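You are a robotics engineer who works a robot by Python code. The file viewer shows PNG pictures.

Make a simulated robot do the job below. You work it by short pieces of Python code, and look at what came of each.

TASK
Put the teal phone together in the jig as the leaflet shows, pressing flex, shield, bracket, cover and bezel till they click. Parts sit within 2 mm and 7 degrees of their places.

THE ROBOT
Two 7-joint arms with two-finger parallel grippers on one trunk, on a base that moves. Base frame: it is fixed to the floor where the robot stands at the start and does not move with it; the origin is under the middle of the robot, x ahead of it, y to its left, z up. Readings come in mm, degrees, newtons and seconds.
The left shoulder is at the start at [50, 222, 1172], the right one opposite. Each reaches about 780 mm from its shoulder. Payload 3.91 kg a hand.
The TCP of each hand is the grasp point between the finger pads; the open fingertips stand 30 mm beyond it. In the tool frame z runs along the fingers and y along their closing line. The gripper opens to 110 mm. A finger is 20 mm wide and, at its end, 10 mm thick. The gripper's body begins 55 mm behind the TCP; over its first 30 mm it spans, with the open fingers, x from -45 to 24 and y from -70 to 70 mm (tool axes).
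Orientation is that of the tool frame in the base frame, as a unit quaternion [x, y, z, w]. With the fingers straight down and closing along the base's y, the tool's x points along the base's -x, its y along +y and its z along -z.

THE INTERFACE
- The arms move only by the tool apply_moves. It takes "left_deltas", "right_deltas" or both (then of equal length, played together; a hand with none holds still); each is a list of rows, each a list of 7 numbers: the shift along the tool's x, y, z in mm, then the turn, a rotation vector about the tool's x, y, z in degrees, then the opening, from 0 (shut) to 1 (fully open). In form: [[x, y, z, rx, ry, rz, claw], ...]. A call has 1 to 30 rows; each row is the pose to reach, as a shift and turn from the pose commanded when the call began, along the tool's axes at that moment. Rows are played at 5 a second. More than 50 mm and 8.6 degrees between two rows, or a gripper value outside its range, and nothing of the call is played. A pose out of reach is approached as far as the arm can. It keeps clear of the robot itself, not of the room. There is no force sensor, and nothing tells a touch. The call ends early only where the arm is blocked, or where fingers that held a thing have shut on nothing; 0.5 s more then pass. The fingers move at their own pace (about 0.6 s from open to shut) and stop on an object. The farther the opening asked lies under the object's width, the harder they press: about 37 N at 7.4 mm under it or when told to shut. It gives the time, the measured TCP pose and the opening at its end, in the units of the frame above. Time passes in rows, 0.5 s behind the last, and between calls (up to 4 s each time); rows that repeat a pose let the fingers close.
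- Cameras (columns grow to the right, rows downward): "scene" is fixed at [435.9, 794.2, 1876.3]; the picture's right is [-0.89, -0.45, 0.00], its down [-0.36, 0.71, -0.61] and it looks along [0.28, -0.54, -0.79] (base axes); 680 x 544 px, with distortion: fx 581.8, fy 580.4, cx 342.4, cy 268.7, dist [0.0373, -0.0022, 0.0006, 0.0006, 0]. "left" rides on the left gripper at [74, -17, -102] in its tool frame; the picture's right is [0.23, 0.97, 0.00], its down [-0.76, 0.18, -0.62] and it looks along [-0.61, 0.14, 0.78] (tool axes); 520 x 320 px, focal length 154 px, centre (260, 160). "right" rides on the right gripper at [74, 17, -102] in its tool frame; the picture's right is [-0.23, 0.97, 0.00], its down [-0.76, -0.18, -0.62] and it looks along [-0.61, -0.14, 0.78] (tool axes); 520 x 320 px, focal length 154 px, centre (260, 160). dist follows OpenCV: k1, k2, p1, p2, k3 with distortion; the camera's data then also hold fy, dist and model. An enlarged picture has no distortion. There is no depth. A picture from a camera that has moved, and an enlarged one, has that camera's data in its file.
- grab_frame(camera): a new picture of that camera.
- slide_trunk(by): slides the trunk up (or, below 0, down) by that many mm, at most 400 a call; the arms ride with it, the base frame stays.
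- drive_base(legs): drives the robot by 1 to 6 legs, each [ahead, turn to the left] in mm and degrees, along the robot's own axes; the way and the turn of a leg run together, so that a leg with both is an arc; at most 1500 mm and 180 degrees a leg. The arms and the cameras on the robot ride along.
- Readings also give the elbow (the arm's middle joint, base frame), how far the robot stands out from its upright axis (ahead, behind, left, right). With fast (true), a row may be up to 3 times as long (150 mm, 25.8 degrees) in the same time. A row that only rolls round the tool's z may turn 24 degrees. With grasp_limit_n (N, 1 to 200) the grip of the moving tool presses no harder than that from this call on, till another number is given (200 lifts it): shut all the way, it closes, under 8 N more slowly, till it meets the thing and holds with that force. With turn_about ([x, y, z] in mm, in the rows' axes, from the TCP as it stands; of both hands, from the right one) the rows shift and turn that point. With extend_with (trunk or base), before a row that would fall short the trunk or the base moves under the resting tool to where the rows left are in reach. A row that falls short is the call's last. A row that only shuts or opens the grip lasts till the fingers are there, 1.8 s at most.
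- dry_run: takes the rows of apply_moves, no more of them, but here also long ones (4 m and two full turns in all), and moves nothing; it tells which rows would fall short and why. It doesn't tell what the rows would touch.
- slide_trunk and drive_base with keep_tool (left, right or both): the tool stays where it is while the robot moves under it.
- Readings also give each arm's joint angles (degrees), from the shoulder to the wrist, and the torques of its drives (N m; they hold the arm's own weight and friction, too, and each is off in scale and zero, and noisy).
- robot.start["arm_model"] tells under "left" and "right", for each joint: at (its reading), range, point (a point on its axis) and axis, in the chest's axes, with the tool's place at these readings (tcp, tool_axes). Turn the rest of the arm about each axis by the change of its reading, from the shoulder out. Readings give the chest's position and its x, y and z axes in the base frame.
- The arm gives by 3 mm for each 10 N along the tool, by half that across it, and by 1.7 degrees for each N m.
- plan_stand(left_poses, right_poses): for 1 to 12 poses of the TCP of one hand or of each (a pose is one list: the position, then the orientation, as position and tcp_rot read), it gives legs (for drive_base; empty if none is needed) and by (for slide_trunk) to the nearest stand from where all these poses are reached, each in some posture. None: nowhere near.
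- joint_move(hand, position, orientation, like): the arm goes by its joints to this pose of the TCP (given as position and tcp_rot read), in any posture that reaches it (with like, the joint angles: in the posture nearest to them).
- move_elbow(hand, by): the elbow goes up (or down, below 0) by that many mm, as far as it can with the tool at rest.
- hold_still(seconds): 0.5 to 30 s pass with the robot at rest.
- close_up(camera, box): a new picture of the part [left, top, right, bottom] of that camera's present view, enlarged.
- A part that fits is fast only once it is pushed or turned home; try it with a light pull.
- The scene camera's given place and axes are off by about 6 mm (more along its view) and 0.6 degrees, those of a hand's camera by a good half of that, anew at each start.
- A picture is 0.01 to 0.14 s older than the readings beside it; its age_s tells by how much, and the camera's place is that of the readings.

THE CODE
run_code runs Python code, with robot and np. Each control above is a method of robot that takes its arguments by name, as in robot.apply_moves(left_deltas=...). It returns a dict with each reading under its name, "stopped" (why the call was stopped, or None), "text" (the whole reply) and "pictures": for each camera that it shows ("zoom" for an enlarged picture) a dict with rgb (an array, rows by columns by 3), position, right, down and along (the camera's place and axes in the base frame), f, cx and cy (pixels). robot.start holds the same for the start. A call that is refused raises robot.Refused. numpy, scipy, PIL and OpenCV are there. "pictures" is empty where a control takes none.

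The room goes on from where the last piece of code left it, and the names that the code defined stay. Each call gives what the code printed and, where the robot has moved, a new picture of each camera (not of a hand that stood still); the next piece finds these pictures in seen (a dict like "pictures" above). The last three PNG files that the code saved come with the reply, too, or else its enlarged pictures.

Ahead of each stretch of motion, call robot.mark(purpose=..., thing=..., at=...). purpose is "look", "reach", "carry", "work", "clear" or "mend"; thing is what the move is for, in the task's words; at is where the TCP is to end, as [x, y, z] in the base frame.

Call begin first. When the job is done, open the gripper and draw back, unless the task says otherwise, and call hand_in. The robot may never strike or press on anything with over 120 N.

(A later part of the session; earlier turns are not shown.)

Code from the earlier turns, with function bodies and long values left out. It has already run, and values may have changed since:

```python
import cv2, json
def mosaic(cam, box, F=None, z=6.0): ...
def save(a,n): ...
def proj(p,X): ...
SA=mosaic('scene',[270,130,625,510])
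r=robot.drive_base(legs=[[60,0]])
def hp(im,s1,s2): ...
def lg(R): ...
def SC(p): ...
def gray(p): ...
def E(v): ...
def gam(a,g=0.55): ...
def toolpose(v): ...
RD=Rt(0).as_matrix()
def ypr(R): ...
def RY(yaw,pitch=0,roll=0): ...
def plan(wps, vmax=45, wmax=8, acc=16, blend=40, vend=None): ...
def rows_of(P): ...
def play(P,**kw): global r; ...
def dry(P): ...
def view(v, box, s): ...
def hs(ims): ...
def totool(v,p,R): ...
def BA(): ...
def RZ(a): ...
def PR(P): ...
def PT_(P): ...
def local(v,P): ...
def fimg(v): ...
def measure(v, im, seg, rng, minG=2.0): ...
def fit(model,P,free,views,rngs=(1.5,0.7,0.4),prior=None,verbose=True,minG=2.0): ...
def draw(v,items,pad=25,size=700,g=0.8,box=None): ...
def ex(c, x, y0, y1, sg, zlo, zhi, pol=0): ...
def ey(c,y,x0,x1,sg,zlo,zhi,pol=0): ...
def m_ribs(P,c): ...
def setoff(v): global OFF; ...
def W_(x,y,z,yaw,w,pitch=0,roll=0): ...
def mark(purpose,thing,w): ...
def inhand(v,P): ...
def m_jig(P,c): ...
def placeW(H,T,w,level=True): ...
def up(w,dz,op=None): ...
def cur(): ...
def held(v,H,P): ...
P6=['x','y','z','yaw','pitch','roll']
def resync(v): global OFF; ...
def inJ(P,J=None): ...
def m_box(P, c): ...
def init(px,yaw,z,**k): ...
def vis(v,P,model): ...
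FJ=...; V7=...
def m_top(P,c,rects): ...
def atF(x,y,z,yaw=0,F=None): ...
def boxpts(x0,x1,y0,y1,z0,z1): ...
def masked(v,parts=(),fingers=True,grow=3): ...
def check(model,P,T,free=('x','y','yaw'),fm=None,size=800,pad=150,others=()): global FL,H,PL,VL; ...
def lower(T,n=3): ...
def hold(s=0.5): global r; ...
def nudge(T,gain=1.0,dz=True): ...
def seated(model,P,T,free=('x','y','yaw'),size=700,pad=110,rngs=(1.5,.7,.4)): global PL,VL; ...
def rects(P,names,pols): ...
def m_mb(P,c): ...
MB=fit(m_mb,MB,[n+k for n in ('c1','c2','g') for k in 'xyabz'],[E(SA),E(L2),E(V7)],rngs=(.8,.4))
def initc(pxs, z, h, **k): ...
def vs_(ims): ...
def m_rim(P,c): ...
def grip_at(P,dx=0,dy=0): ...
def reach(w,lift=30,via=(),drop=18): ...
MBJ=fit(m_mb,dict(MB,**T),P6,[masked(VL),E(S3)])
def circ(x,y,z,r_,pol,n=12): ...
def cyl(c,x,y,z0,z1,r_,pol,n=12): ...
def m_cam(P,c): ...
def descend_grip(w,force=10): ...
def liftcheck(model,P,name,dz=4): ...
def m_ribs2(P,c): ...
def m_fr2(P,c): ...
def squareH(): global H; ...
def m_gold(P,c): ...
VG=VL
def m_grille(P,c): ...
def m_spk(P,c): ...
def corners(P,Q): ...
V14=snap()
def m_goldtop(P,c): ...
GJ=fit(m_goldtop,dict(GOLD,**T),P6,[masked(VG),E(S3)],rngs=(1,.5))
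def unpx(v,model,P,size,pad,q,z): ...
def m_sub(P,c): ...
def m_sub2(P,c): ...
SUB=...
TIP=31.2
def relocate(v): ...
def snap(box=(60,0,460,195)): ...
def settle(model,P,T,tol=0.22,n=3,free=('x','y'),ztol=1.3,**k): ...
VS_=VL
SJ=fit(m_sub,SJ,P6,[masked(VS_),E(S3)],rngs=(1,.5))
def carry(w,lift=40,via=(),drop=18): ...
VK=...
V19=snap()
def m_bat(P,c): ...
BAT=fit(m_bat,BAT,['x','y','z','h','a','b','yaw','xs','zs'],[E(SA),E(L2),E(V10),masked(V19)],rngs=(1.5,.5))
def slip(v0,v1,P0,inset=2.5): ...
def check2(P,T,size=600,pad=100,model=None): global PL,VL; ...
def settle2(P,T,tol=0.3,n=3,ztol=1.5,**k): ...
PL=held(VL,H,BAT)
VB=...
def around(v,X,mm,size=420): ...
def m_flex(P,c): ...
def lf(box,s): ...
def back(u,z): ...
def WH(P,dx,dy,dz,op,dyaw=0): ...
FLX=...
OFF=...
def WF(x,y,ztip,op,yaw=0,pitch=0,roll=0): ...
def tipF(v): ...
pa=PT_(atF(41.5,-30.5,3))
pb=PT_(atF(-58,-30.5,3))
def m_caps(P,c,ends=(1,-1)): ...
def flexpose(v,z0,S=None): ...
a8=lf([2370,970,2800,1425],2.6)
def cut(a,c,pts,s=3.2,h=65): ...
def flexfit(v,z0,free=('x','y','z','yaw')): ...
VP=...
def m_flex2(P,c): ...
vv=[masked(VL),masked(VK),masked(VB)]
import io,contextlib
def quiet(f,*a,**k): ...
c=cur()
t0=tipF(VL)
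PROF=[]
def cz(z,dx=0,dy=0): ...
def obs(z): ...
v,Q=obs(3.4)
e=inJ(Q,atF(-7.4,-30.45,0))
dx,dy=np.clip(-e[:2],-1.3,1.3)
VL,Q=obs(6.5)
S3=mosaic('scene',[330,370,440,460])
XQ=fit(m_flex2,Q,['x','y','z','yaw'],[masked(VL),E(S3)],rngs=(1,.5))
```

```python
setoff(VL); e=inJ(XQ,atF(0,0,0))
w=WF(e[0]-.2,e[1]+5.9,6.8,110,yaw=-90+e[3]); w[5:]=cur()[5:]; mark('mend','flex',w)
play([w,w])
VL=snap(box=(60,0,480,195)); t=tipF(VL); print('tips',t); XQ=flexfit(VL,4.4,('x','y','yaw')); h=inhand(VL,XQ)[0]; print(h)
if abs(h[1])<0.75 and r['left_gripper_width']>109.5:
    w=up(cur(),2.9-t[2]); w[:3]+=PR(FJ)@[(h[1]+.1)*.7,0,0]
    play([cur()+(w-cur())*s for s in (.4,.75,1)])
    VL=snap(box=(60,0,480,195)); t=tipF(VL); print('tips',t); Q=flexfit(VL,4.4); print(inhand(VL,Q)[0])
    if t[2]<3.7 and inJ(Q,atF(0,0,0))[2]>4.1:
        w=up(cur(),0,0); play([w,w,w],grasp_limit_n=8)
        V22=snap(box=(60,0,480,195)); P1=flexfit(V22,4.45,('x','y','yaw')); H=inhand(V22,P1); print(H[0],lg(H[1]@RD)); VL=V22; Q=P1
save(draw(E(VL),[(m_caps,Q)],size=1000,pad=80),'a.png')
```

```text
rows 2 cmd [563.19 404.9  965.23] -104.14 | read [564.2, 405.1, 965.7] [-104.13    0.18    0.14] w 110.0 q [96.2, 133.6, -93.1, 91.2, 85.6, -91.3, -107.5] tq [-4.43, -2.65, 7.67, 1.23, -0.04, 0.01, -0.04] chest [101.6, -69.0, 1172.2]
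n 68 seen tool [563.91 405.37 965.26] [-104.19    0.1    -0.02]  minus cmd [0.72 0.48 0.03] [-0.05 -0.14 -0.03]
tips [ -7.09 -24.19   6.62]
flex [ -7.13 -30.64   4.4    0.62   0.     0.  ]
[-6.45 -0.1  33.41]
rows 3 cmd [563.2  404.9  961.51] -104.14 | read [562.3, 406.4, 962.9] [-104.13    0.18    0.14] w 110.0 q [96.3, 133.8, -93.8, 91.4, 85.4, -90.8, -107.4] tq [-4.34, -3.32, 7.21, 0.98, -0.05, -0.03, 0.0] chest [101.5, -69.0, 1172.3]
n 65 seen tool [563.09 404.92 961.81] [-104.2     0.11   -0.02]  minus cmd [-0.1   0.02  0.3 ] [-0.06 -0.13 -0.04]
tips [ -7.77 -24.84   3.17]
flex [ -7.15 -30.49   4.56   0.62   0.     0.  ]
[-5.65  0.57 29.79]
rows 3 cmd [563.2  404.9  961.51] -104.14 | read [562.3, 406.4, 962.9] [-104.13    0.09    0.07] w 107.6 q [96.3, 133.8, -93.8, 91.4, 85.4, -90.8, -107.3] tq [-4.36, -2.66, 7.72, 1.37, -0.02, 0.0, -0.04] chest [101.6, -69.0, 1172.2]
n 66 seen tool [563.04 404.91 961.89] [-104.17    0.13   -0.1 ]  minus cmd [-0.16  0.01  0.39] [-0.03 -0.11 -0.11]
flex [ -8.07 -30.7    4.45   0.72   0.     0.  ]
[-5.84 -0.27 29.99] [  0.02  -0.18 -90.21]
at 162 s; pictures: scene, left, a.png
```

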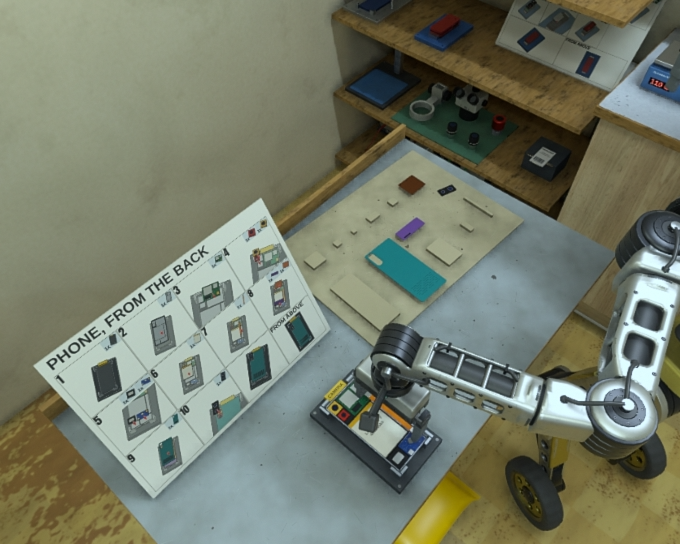

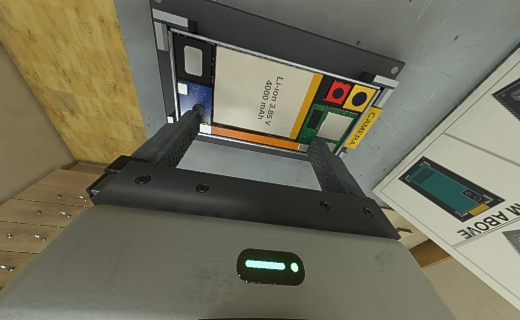

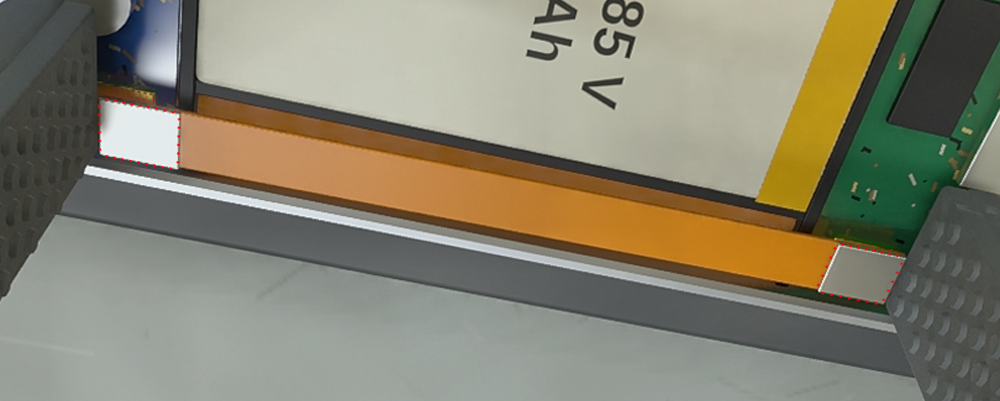

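```python
setoff(V22); OFF[3]=0; OFF[5:]=0
TX=dict(atF(-7.4,-30.45,9.9+TIP-H[0][2],180),near=75)
w=placeW(H,TX,0); print(w); mark('mend','flex',w)
c=cur(); P=[up(c,1.5),up(c,5),up(c,11),up(c,19)]
for s in np.linspace(0,1,24)[1:]:
    q=c+(w-c)*s; q[2]=c[2]+19+(w[2]+17-c[2]-19)*s+37*np.sin(np.pi*s)**.8; P.append(q)
P+=[up(w,10),up(w,5.5),up(w,4)]
play(P); check2(FLX,TX,model=m_caps,size=1000)
Q=fit(m_caps,PL,['x','y','yaw'],[masked(VL)],rngs=(1,.5)); print(inJ(Q,PL))
if np.abs(inJ(Q,PL)[:2]).max()<.4:
    w,P=lower(TX); play(P); check2(FLX,TX,model=m_caps,size=1000)
```

```text
[560.43 393.87 968.15  75.11   0.     0.     0.  ]
rows 30 cmd [560.43 393.87 972.15] 75.11 | read [561.1, 393.6, 972.7] [75.14 -0.18 -0.14] w 107.6 q [94.4, 134.4, -91.8, 94.4, 86.9, -91.5, 74.2] tq [-3.89, -2.21, 7.77, 1.32, -0.01, 0.05, -0.05] chest [101.5, -68.9, 1171.8]
n 74 seen tool [559.99 393.2  972.38] [75.11 -0.24 -0.17]  minus cmd [-0.44 -0.66  0.22] [-0.   -0.24 -0.17]
part - target [ 0.01  0.6   3.86 -0.    0.06 -0.37] | tips over floor 13.73
fit n=[10] med=0.51 out=1 | x=561.75(0.07) y=398.94(0.06) yaw=165.33(0.07)
[ 0.13 -0.03 -0.    0.02 -0.   -0.  ]
rows 3 cmd [560.59 394.45 968.29] 75.11 | read [560.2, 394.1, 968.6] [75.05 -0.07  0.09] w 107.6 q [94.6, 134.4, -92.5, 94.3, 86.7, -90.9, 74.1] tq [-3.78, -2.19, 7.37, 1.12, -0.02, 0.06, -0.02] chest [101.6, -68.9, 1171.8]
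n 73 seen tool [560.12 393.18 968.49] [75.05 -0.24 -0.14]  minus cmd [-0.47 -1.27  0.19] [-0.07 -0.24 -0.14]
part - target [-0.11  0.59 -0.03 -0.06  0.04 -0.37] | tips over floor 9.85
at 169 s; pictures: scene, left, a.png
```

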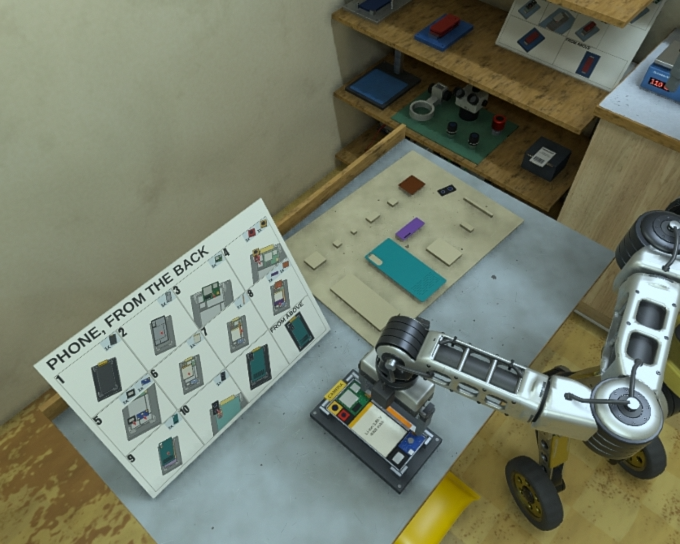

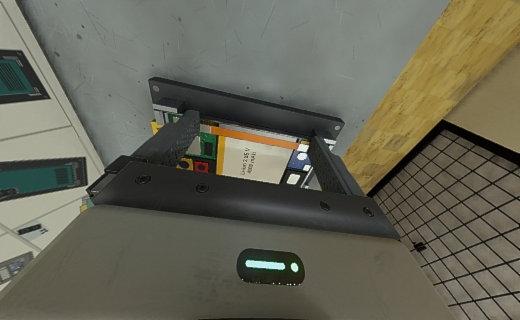

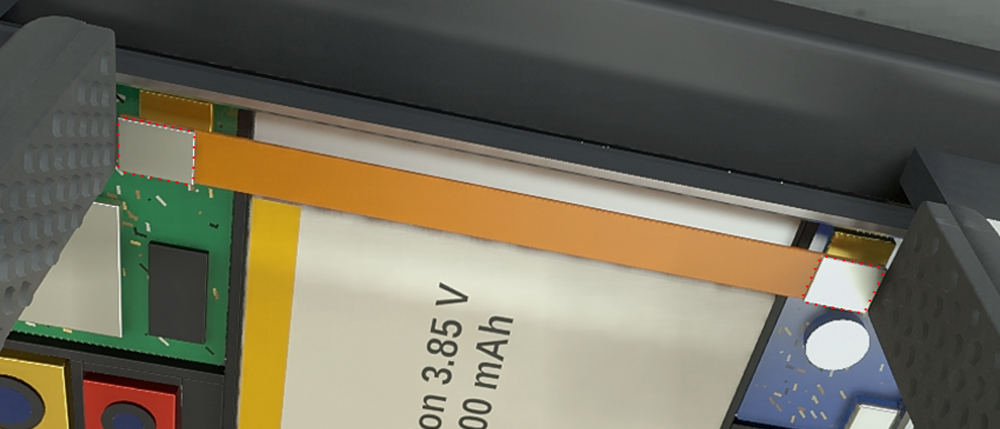

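```python
nudge(TX,0.9,dz=False); check2(FLX,TX,model=m_caps,size=1000)
if np.abs(inJ(PL,TX)[:2]).max()<.5:
    w=cur(); play([w]*2,grasp_limit_n=200)
    w=up(cur(),0,110); mark('clear','flex',w); play([w]*2)
    VL=snap(box=(60,0,480,195)); XQ=dict(PL,pitch=0,roll=0); XQ=flexfit(VL,4.4)
    S3=mosaic('scene',[330,370,440,460])
    save(hs([draw(E(VL),[(m_caps,XQ)],size=1000,pad=80),around(S3,PT_(atF(-10,-30,3)),65,500)]),'a.png')
```

```text
rows 2 cmd [560.63 394.99 968.29] 75.11 | read [560.6, 395.1, 969.1] [75.05 -0.09 -0.07] w 107.6 q [94.6, 134.5, -92.5, 94.2, 86.7, -90.9, 73.9] tq [-4.46, -1.49, 7.79, 1.03, 0.07, 0.01, -0.06] chest [101.6, -68.9, 1171.8]
n 68 seen tool [559.8  393.94 968.2 ] [75.03 -0.22 -0.16]  minus cmd [-0.83 -1.05 -0.1 ] [-0.08 -0.22 -0.16]
part - target [ 0.38 -0.05 -0.32 -0.08  0.05 -0.35] | tips over floor 9.56
rows 2 cmd [560.63 394.99 968.29] 75.11 | read [560.6, 395.2, 969.1] [75.05 -0.09 -0.07] w 107.0 q [94.6, 134.5, -92.5, 94.2, 86.7, -90.9, 73.9] tq [-4.32, -1.88, 7.79, 1.2, 0.03, -0.01, -0.04] chest [101.6, -68.9, 1171.8]
rows 2 cmd [560.63 394.99 968.29] 75.11 | read [560.6, 395.2, 969.1] [75.05 -0.09 -0.07] w 110.1 q [94.6, 134.5, -92.5, 94.2, 86.7, -90.9, 73.9] tq [-4.35, -2.1, 7.81, 1.17, 0.02, 0.0, -0.04] chest [101.6, -69.0, 1171.8]
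n 69 seen tool [559.7  394.12 968.17] [75.04 -0.22 -0.17]  minus cmd [-0.93 -0.86 -0.13] [-0.07 -0.22 -0.17]
flex [ -7.35 -31.07   4.53 179.97   0.     0.  ]
at 171 s; pictures: scene, a.png
```

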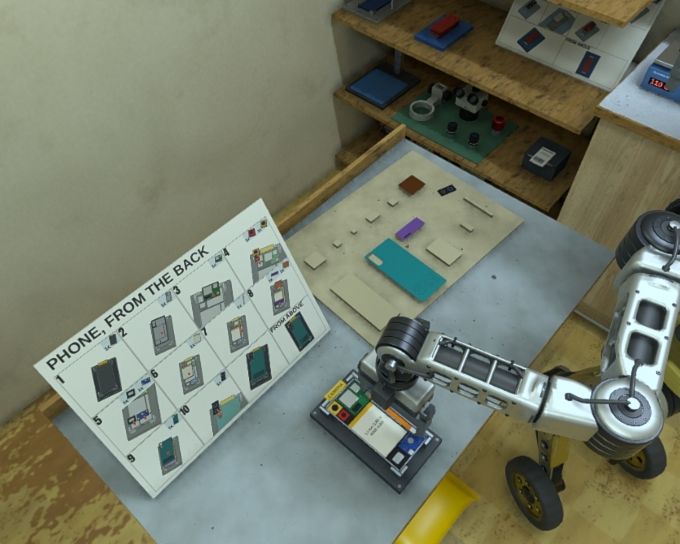

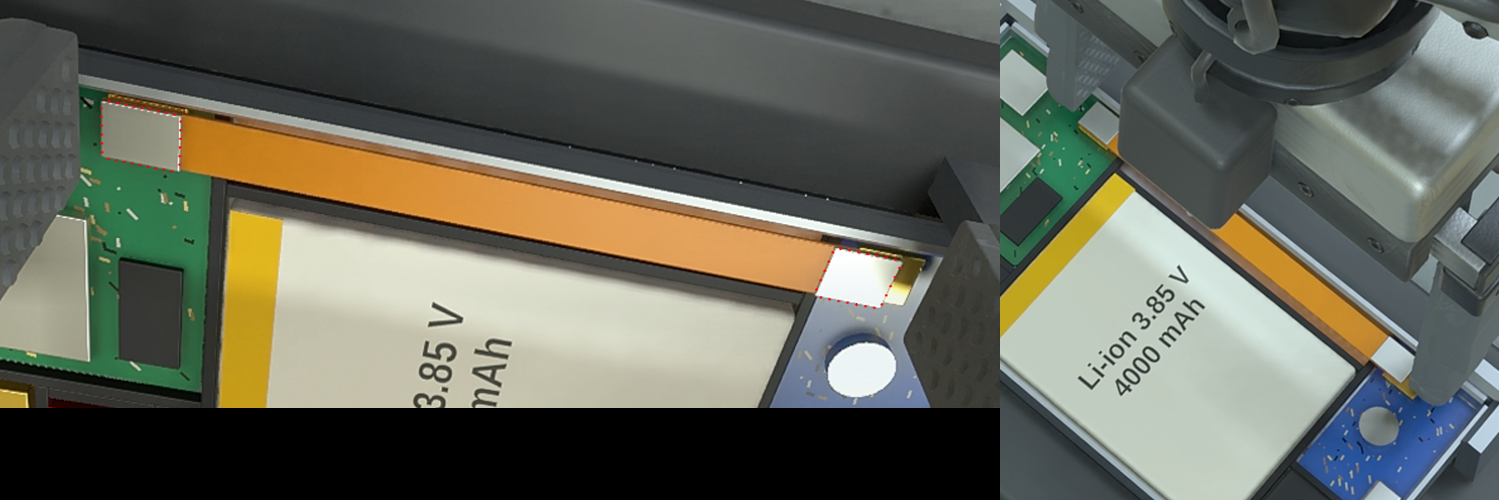

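```python
setoff(VL)
w=WF(-7.4,-24.8,6.5,91,yaw=90); w[5:]=cur()[5:]; mark('work','flex',w)
c=cur(); play([up(c,1,100),up((c+w)/2,2.5,91),up(w,2.5),w])
VL=snap(box=(60,0,480,195)); t0=tipF(VL); c=cur(); print(t0)
for zs in ([5.5,4.6],[3.7,2.8],[1.3,0,0],[-1.5,-3,-3]):
    quiet(play,[cz(z) for z in zs]); v,Q=obs(zs[-1])
quiet(play,[cz(z) for z in (-1,1,2.2,3)]); v,Q=obs(3)
quiet(play,[cz(z) for z in (3.7,4.5,5.5,7)]); VL,Q=obs(7)
S3=mosaic('scene',[330,370,440,460])
XQ=fit(m_flex2,dict(Q,z=FJ['z']+3.7),['x','y','z','yaw'],[masked(VL),E(S3)],rngs=(1.3,.5)); print(inJ(XQ,atF(0,0,0)))
save(hs([draw(E(VL),[(m_flex2,XQ)],size=1000,pad=80),around(S3,PT_(atF(-10,-30,3)),65,500)]),'a.png')
```

```text
rows 4 cmd [564.4  405.79 965.27] 75.39 | read [565.7, 405.2, 966.1] [75.46 -0.09 -0.07] w 90.8 q [94.6, 133.3, -93.0, 90.8, 86.8, -90.4, 72.3] tq [-4.09, -1.4, 7.9, 1.52, 0.03, 0.0, -0.01] chest [101.6, -69.0, 1171.8]
n 65 seen tool [564.73 404.69 965.6 ] [75.55 -0.15 -0.09]  minus cmd [ 0.34 -1.09  0.33] [ 0.16 -0.15 -0.09]
[ -6.06 -24.62   6.96]
4.6 tips [ -6.9  -24.06   4.53] over -0.07 tq3 7.46 flex [ -7.91 -30.49   4.03 179.97]
2.8 tips [ -5.83 -24.34   3.51] over 0.71 tq3 6.93 flex [ -6.99 -30.7    3.01 179.98]
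0 tips [ -5.77 -24.34   3.33] over 3.33 tq3 4.12 flex [ -6.98 -30.75   3.   179.91]
-3 tips [ -5.76 -24.37   3.19] over 6.19 tq3 0.93 flex [ -6.99 -30.82   3.   179.91]
3 tips [ -5.84 -24.64   3.49] over 0.49 tq3 6.75 flex [ -7.02 -31.     3.   179.91]
7 tips [ -6.32 -24.34   7.15] over 0.15 tq3 8.0 flex [ -7.06 -31.09   4.4  179.89]
fit n=[26, 20] med=0.43 out=2 | x=562.23(0.08) y=398.75(0.03) z=931.77(0.05) yaw=165.28(0.06)
[ -7.03 -31.08   4.32 179.97   0.     0.  ]
at 177 s; pictures: scene, left, a.png
```

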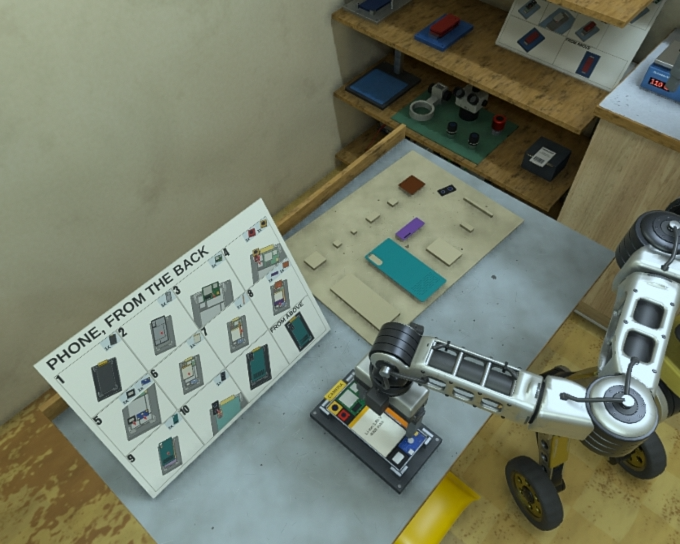

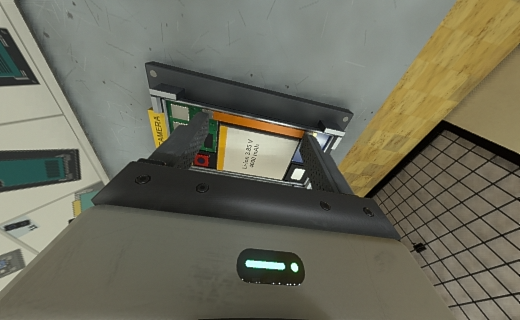

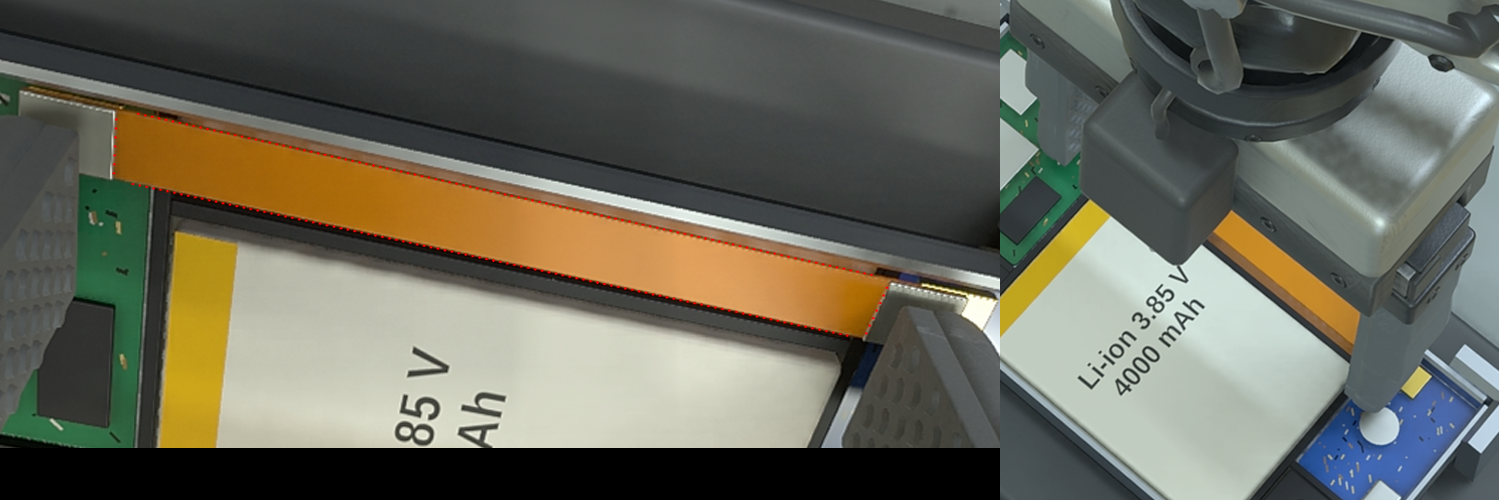

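```python
def align(a,m):
    cc,M=cv2.findTransformECC(hp(a8,3,12),hp(a,3,12),np.eye(2,3,dtype=np.float32),cv2.MOTION_AFFINE,(3,200,1e-6),m,1); print(cc,M.ravel())
    return cv2.warpAffine(a,M,a8.shape[1::-1],flags=cv2.INTER_CUBIC|cv2.WARP_INVERSE_MAP)
a9=lf([210,1585,640,2040],2.6); aF=lf([1590,1470,2130,2040],2.2)
save(hs([a9[600:1183,0:800],aF[700:1254,0:850]]),'a.png')
save(hs([a9[100:620,600:1118],aF[20:480,420:1188]]),'b.png')
```

```text
at 177 s; pictures: a.png, b.png
```

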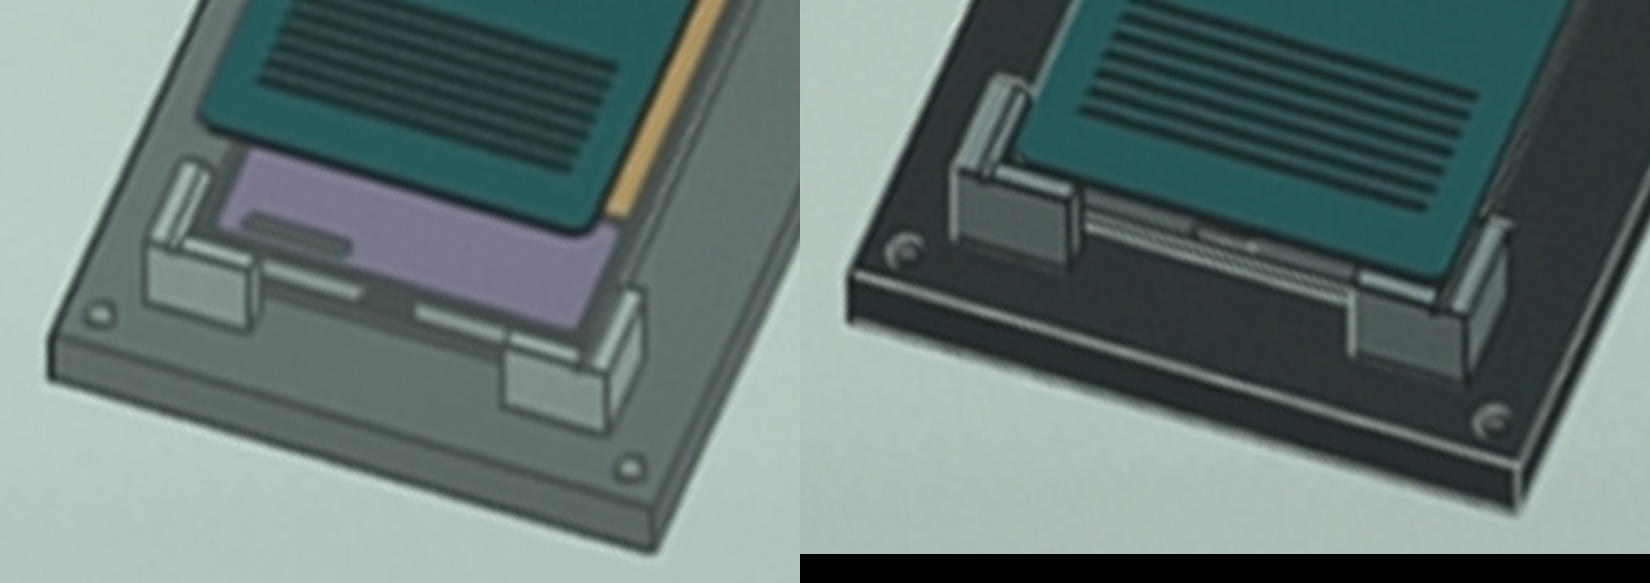

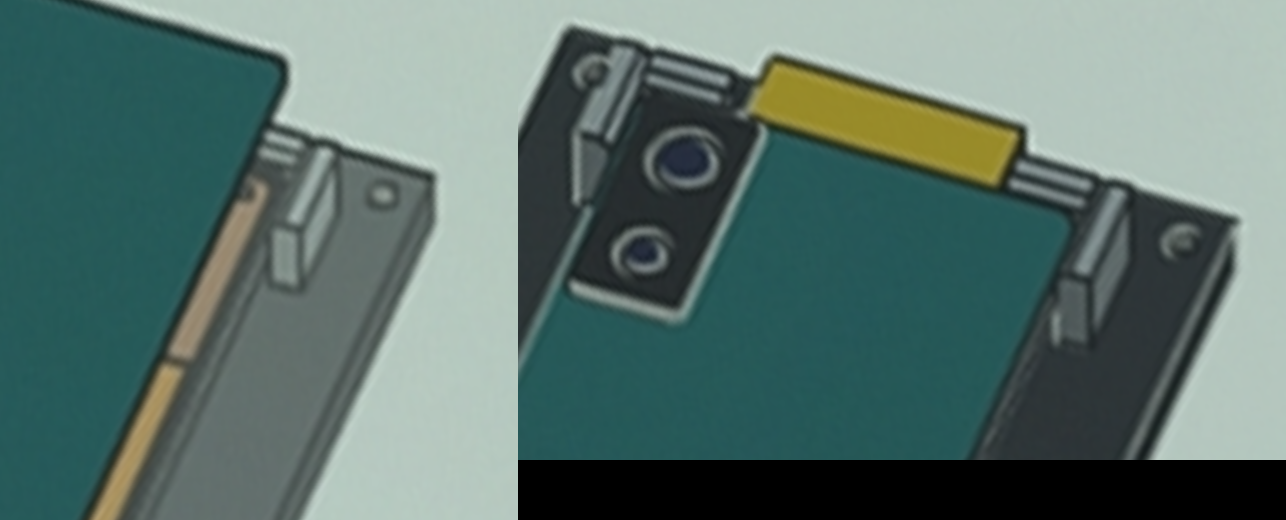

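```python
setoff(VL); OFF[3:]=0
w=WF(41.8,-41.5,7.0,14); mark('reach','flex',w)
c=cur(); P=[]
for s in np.linspace(0,1,15)[1:]:
    q=c+(w-c)*s; q[2]=c[2]+(w[2]+9-c[2])*min(1,s*5); q[4]=91-77*min(1,max(0,s*3-.3)); P.append(q)
play(P+[up(w,4),w])
def flex3(v,S=None):
    S=S or mosaic('scene',[330,370,440,460]); T=atF(0,0,0); out=[]
    Q=fit(lambda P,c:m_caps(P,c,(1,)) if c[2]>500 else m_caps(P,c)+[ey(c,s*P['b'],-42,42,s,0,0,[-1,-.5,0]) for s in (1,-1)],XQ,['x','y','z','yaw','pitch'],[masked(v),E(S)],rngs=(1.5,.6,.4))
    print('flex',inJ(Q,T),'ends z',[round(inJ(dict(Q,**dict(zip('xyz',PT_(Q)+PR(Q)@[s*49,0,0]))),T)[2],2) for s in (-1,1)])
    save(hs([draw(E(v),[(m_flex,Q)],size=700,pad=60),draw(E(S),[(m_flex,Q)],size=700,pad=20)]),'a.png'); return Q
def press_here(zhome,over,zup,name):
    global c,t0,VL,VP
    VL=quiet(snap,box=(60,0,480,195)); t0=tipF(VL); c=cur(); print('above',t0); mark('work',name,up(c,zhome-t0[2]))
    zs=list(np.arange(t0[2]-1.2,zhome-.5,-1.2))+list(np.linspace(zhome-.5,zhome-over,int(over/2.2)+2)[1:])+[zhome-over]
    quiet(play,[cz(z) for z in zs]); VP=quiet(snap,box=(60,0,480,195)); t=tipF(VP)
    print('pressed tips',t,'over',round(t[2]-zs[-1],2),'tq',r['left_joint torques'],'tilt',ypr(toolpose(VP)[1]))
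    zs=list(np.linspace(zhome-over,zhome-.5,int(over/2.5)+2)[1:])+list(np.linspace(zhome-.5,zup,5)[1:])
    quiet(play,[cz(z) for z in zs]); VL=quiet(snap,box=(60,0,480,195)); print('up',tipF(VL)); setoff(VL)
press_here(3.5,6.5,8,'flex'); XQ=flex3(VL)
```

```text
rows 16 cmd [606.7  377.04 965.16] -14.68 | read [606.7, 377.1, 964.8] [-14.7    0.14   0.21] w 14.9 q [94.2, 125.6, -94.0, 88.4, 87.5, -89.4, -12.7] tq [-2.35, -1.48, 7.68, 1.41, -0.06, 0.01, 0.01] chest [101.1, -69.8, 1171.8]
above [ 41.15 -41.5    5.61]
pressed tips [ 41.19 -40.39   2.7 ] over 5.7 tq [-3.66, -2.73, 3.48, 1.57, 0.24, -0.01, 0.01] tilt [-14.6   -0.13   0.29]
up [ 41.55 -40.67   8.85]
fit n=[28, 4] med=0.20 out=0 | x=562.28(0.04) y=398.23(0.07) z=933.22(0.46) yaw=166.03(0.10) pitch=1.78(0.55)
flex [  -6.85  -31.58    5.78 -179.29    1.78    0.  ] ends z [np.float64(7.3), np.float64(4.26)]
at 183 s; pictures: scene, left, a.png
```

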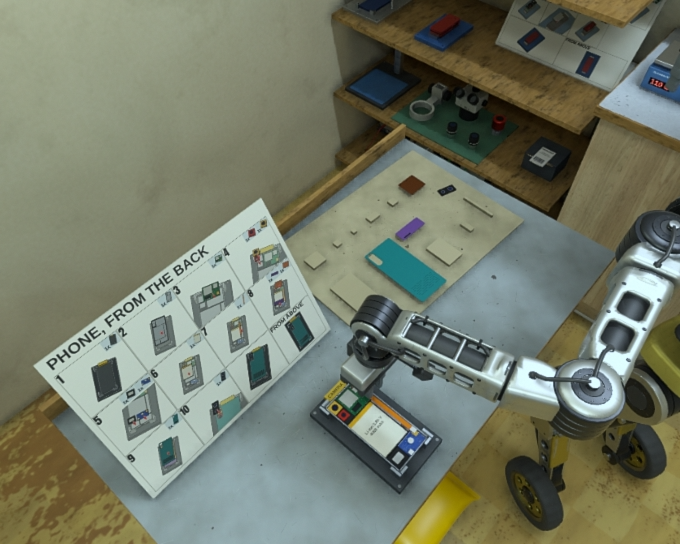

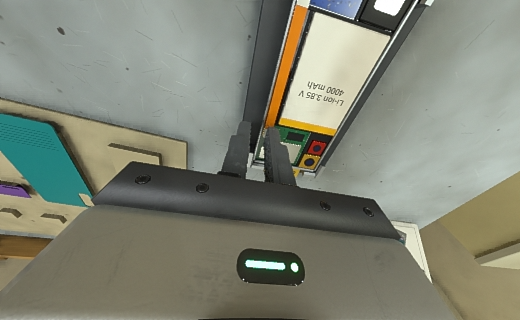

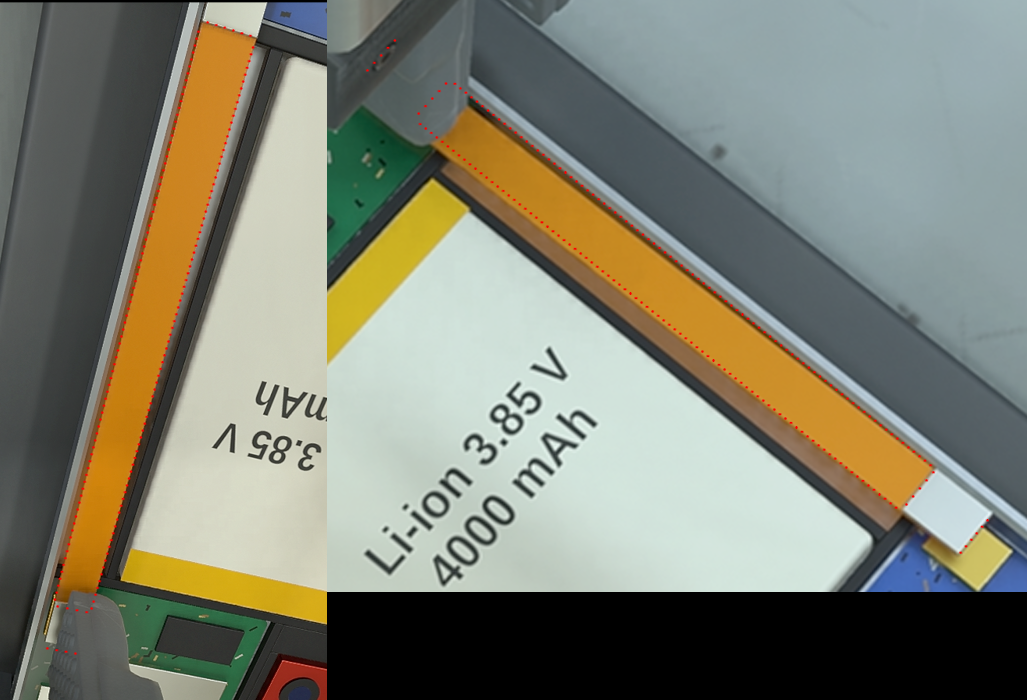

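```python
S3=mosaic('scene',[330,370,440,460])
def m_flex3(P,c):
    S=[ey(c,s*P['b'],-36,42,s,-.6,0,[-1,-.7,0]) for s in (1,-1)]
    return S+(m_caps(P,c,(1,)) if c[2]>500 else m_caps(P,c))
def flex3(v,S,P0):
    T=atF(0,0,0); Q=fit(m_flex3,P0,['x','y','z','yaw','pitch'],[masked(v),E(S)],rngs=(1.2,.6,.4))
    print('flex',inJ(Q,T),'ends',[inJ(dict(Q,**dict(zip('xyz',PT_(Q)+PR(Q)@[s*49,0,0]))),T)[:3] for s in (-1,1)]); return Q
XQ=flex3(VL,S3,dict(XQ,z=FJ['z']+4.4,pitch=0))
Q=fit(m_flex3,dict(XQ,z=FJ['z']+3.3),['x','y','yaw'],[masked(VP)],rngs=(1.5,.6)); print(inJ(Q,atF(0,0,0)))
save(hs([around(VP,pa,18),around(VL,pa,18),draw(E(VP),[(m_flex3,Q)],size=700,pad=60),draw(E(S3),[(m_flex3,XQ)],size=700,pad=20)]),'a.png')
```

```text
fit n=[28, 28] med=0.18 out=0 | x=562.36(0.02) y=398.46(0.01) z=932.06(0.05) yaw=166.27(0.03) pitch=0.23(0.12)
flex [  -6.83  -31.34    4.62 -179.05    0.23    0.  ] ends [array([ 42.16, -30.52,   4.81]), array([-55.82, -32.15,   4.42])]
fit n=[28] med=0.19 out=0 | x=561.79(0.02) y=398.88(0.01) yaw=166.49(0.03)
[  -7.48  -31.07    3.3  -178.83    0.23    0.  ]
at 183 s; pictures: a.png
```

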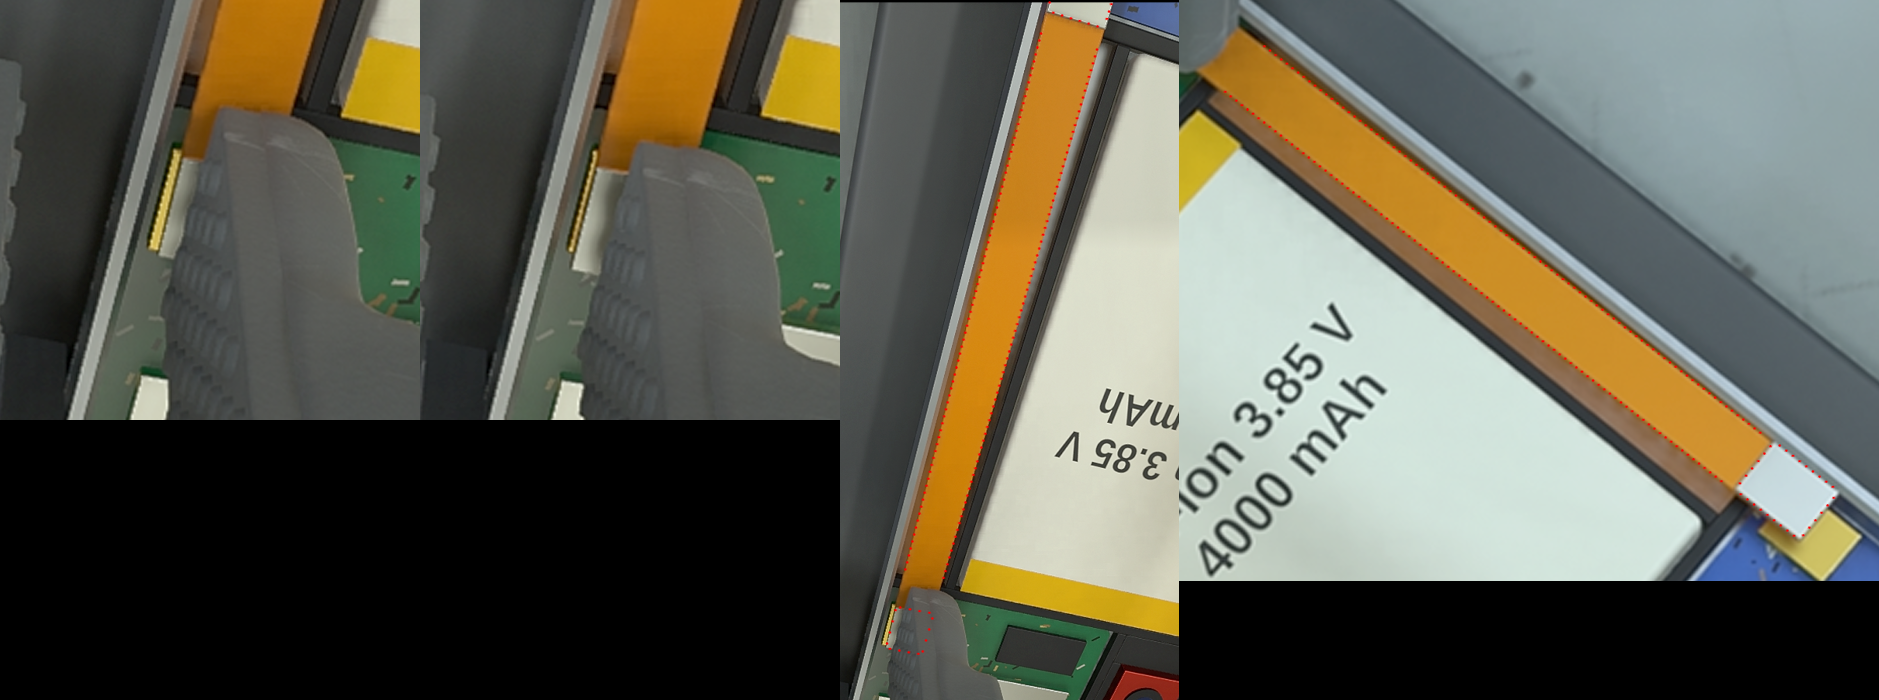

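```python
OFF[3:]=0; OFF[2]=0
w=WF(-56.3,-42.3,7.5,14); mark('reach','flex',w)
play(plan([up((cur()+w)/2,3),w],blend=40,acc=10,vend=6))
VL=quiet(snap,box=(60,0,480,195)); t0=tipF(VL); c=cur(); print(t0)
dy0=np.clip(-42.4-t0[1],-1,1)
quiet(play,[cz(6.2,0,dy0),cz(5.2,0,dy0),cz(4.3,0,dy0),cz(4.2,0,dy0+.7),cz(4.2,-.3,dy0+1.5)])
VL=quiet(snap,box=(60,0,480,195)); print(tipF(VL))
Q=fit(m_flex3,dict(XQ,z=FJ['z']+4.1,pitch=0.5),['x','y','yaw'],[masked(VL)],rngs=(1.8,.6)); print(inJ(Q,atF(0,0,0)))
save(draw(E(VL),[(m_flex3,Q)],size=700,pad=80),'a.png')
```

```text
rows 8 cmd [511.63 400.26 966.14] -14.68 | read [513.5, 401.0, 966.0] [-14.7    0.01   0.11] w 14.9 q [93.0, 143.4, -92.6, 101.0, 87.4, -89.6, -17.9] tq [-5.85, -1.08, 7.34, 1.03, 0.0, 0.05, -0.05] chest [101.8, -69.7, 1171.6]
[-56.41 -42.31   7.24]
[-56.93 -41.62   4.17]
fit n=[11] med=0.30 out=1 | x=562.34(4.83) y=398.50(1.31) yaw=164.74(0.11)
[ -6.86 -31.3    4.1  179.43   0.5    0.  ]
at 187 s; pictures: scene, left, a.png
```

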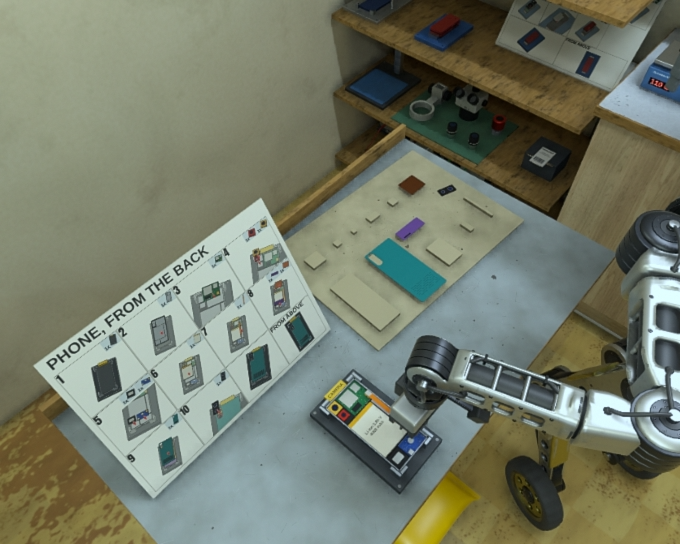

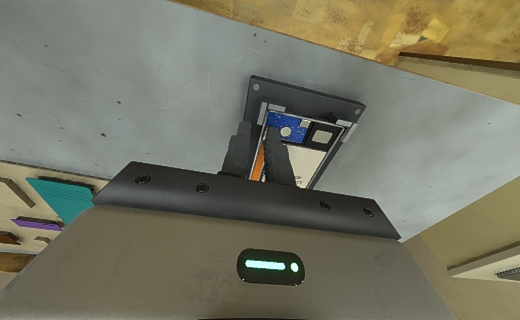

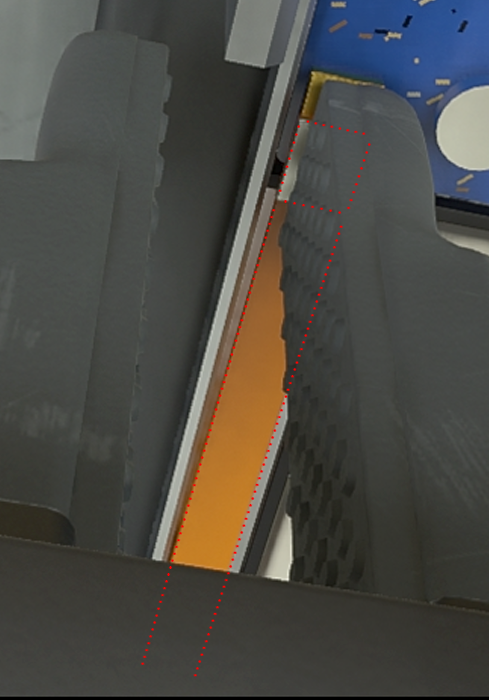

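```python
XQ=dict(Q,pitch=0,z=FJ['z']+4.3)
press_here(3.3,6.5,8,'flex')
S3=mosaic('scene',[330,370,440,460])
def m_flex4(P,c):
    if c[2]>500: return [ey(c,s*P['b'],-42,-20,s,-.6,0,[-1,-.7,0]) for s in (1,-1)]+m_caps(P,c,(-1,))
    return m_flex3(P,c)
Q=fit(m_flex4,XQ,['x','y','z','yaw'],[masked(VL),E(S3)],rngs=(1.5,.6,.4)); print(inJ(Q,atF(0,0,0)))
save(hs([around(VP,pb,18),around(VL,pb,18),draw(E(S3),[(m_flex4,Q)],size=600,pad=40)]),'a.png')
```

```text
above [-56.94 -41.63   4.17]
pressed tips [-57.01 -41.59   3.02] over 6.22 tq [-5.25, -1.03, 2.64, 1.26, 0.08, 0.06, 0.01] tilt [-14.61  -0.23   0.4 ]
up [-57.75 -40.84   8.18]
fit n=[11, 10] med=0.26 out=0 | x=562.18(0.12) y=398.85(0.04) z=932.29(0.21) yaw=164.60(0.10)
[ -7.1  -31.     4.85 179.29   0.     0.  ]
at 189 s; pictures: scene, left, a.png
```

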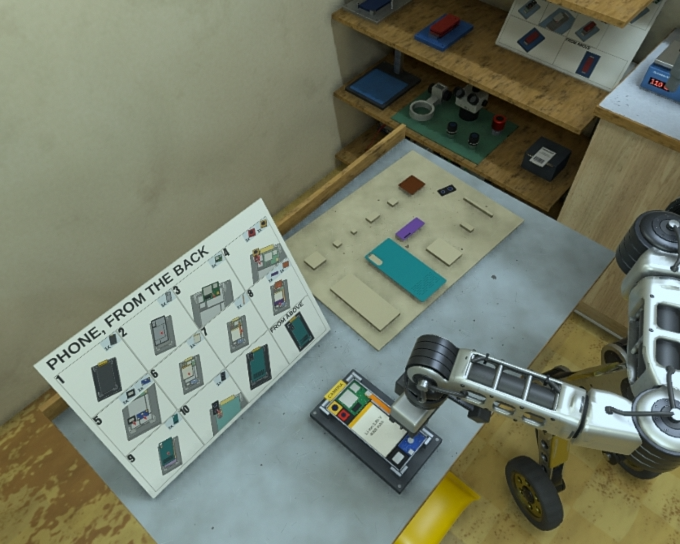

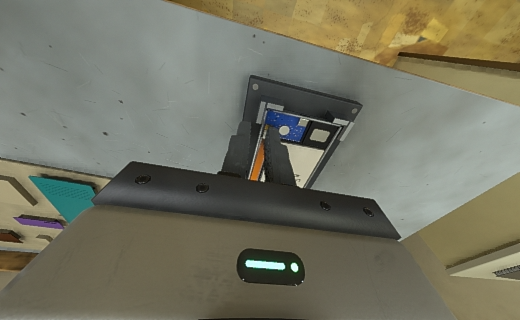

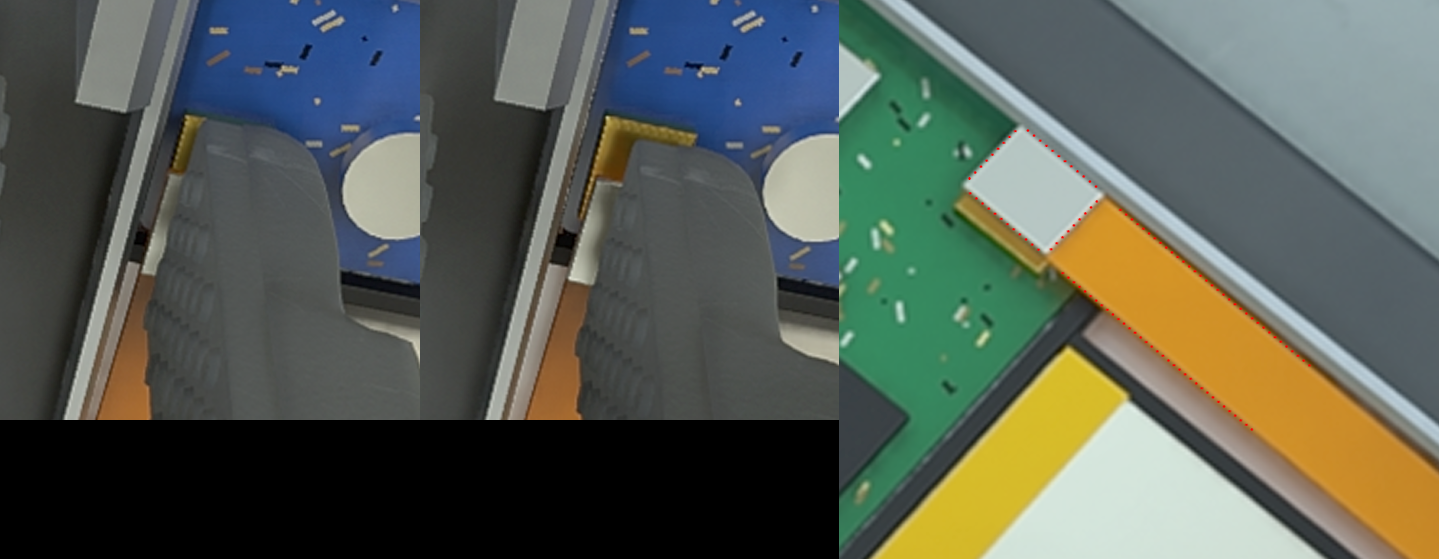

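```python
def texpatch(v,P,X,half=4.0,res=0.12):
    lv=local(E(v),P); n=int(half/res); a=np.arange(-n,n+1)*res
    G=np.stack([X[0]+a[:,None]+0*a[None],X[1]+a[None]+0*a[:,None],np.full((len(a),len(a)),X[2])],-1); u=proj(lv,G).astype(np.float32)
    im=cv2.remap(gray(v),u[...,0],u[...,1],cv2.INTER_CUBIC); return cv2.GaussianBlur(im,(0,0),.3/res)-cv2.GaussianBlur(im,(0,0),1.0/res)
def stereo(va,vb,P,x,y,z0=0,half=4.0):
    zs=z0+np.arange(-1.5,1.51,.05); c=[]
    for z in zs:
        a=texpatch(va,P,[x,y,z],half); b=texpatch(vb,P,[x,y,z],half); c.append(np.corrcoef(a.ravel(),b.ravel())[0,1])
    i=int(np.argmax(c)); return round(P['z']+zs[i],2),round(c[i],2)
S5=mosaic('scene',[300,360,450,500]); VA=PROF[0]
print('main on rest',[stereo(V7,SA,MB,x,y) for x,y in ((-3,-17),(-4,-8),(-14,-8))])
Tm=atF(55.5,-11,1.0); print('main in frame',[stereo(VK,VA,Tm,x,y) for x,y in ((-4,-7),(-14,-7))],[stereo(VK,S5,Tm,x,y) for x,y in ((-3,-17),(-4,-8),(-14,-8))])
print('sub on mat',[stereo(V14,SA,SUB,x,y) for x,y in ((6,14),(-7,-12),(-7,2))])
Ts=atF(-66.5,-15,.6); print('sub in frame',[stereo(VK,VA,Ts,x,y) for x,y in ((6,14),(-7,2))],[stereo(VK,VS_,Ts,x,y) for x,y in ((6,14),(-6,-12),(-7,2))])
print('battery on rest',[stereo(V19,SA,BAT,x,y) for x,y in ((15,12),(15,-12),(6,0))])
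Tb=atF(-10,6.5,4); print('battery in frame',[stereo(VA,VB,Tb,x,y) for x,y in ((15,12),(15,-12),(6,0))])
print('main chips on rest',stereo(V7,SA,MB,MB['gx'],MB['gy'],1.4,6),'in frame',stereo(VK,VG,Tm,MB['gx'],MB['gy'],1.4,6))
save(np.zeros((8,8,3),np.uint8),'a.png')
```

```text
main on rest [(np.float64(915.15), np.float64(0.95)), (np.float64(915.25), np.float64(0.77)), (np.float64(915.1), np.float64(0.98))]
main in frame [(np.float64(929.94), np.float64(0.67)), (np.float64(928.69), np.float64(0.57))] [(np.float64(928.39), np.float64(0.65)), (np.float64(928.29), np.float64(0.34)), (np.float64(928.49), np.float64(0.76))]
sub on mat [(np.float64(907.1), np.float64(0.89)), (np.float64(907.1), np.float64(0.86)), (np.float64(907.15), np.float64(0.94))]
sub in frame [(np.float64(928.39), np.float64(0.86)), (np.float64(928.84), np.float64(0.52))] [(np.float64(928.14), np.float64(0.94)), (np.float64(928.14), np.float64(0.99)), (np.float64(928.14), np.float64(0.96))]
battery on rest [(np.float64(919.19), np.float64(0.99)), (np.float64(919.14), np.float64(0.97)), (np.float64(919.14), np.float64(0.99))]
battery in frame [(np.float64(932.34), np.float64(0.86)), (np.float64(931.64), np.float64(0.83)), (np.float64(932.54), np.float64(0.83))]
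main chips on rest (np.float64(916.0), np.float64(0.61)) in frame (np.float64(929.59), np.float64(0.72))
at 189 s; pictures: a.png
```

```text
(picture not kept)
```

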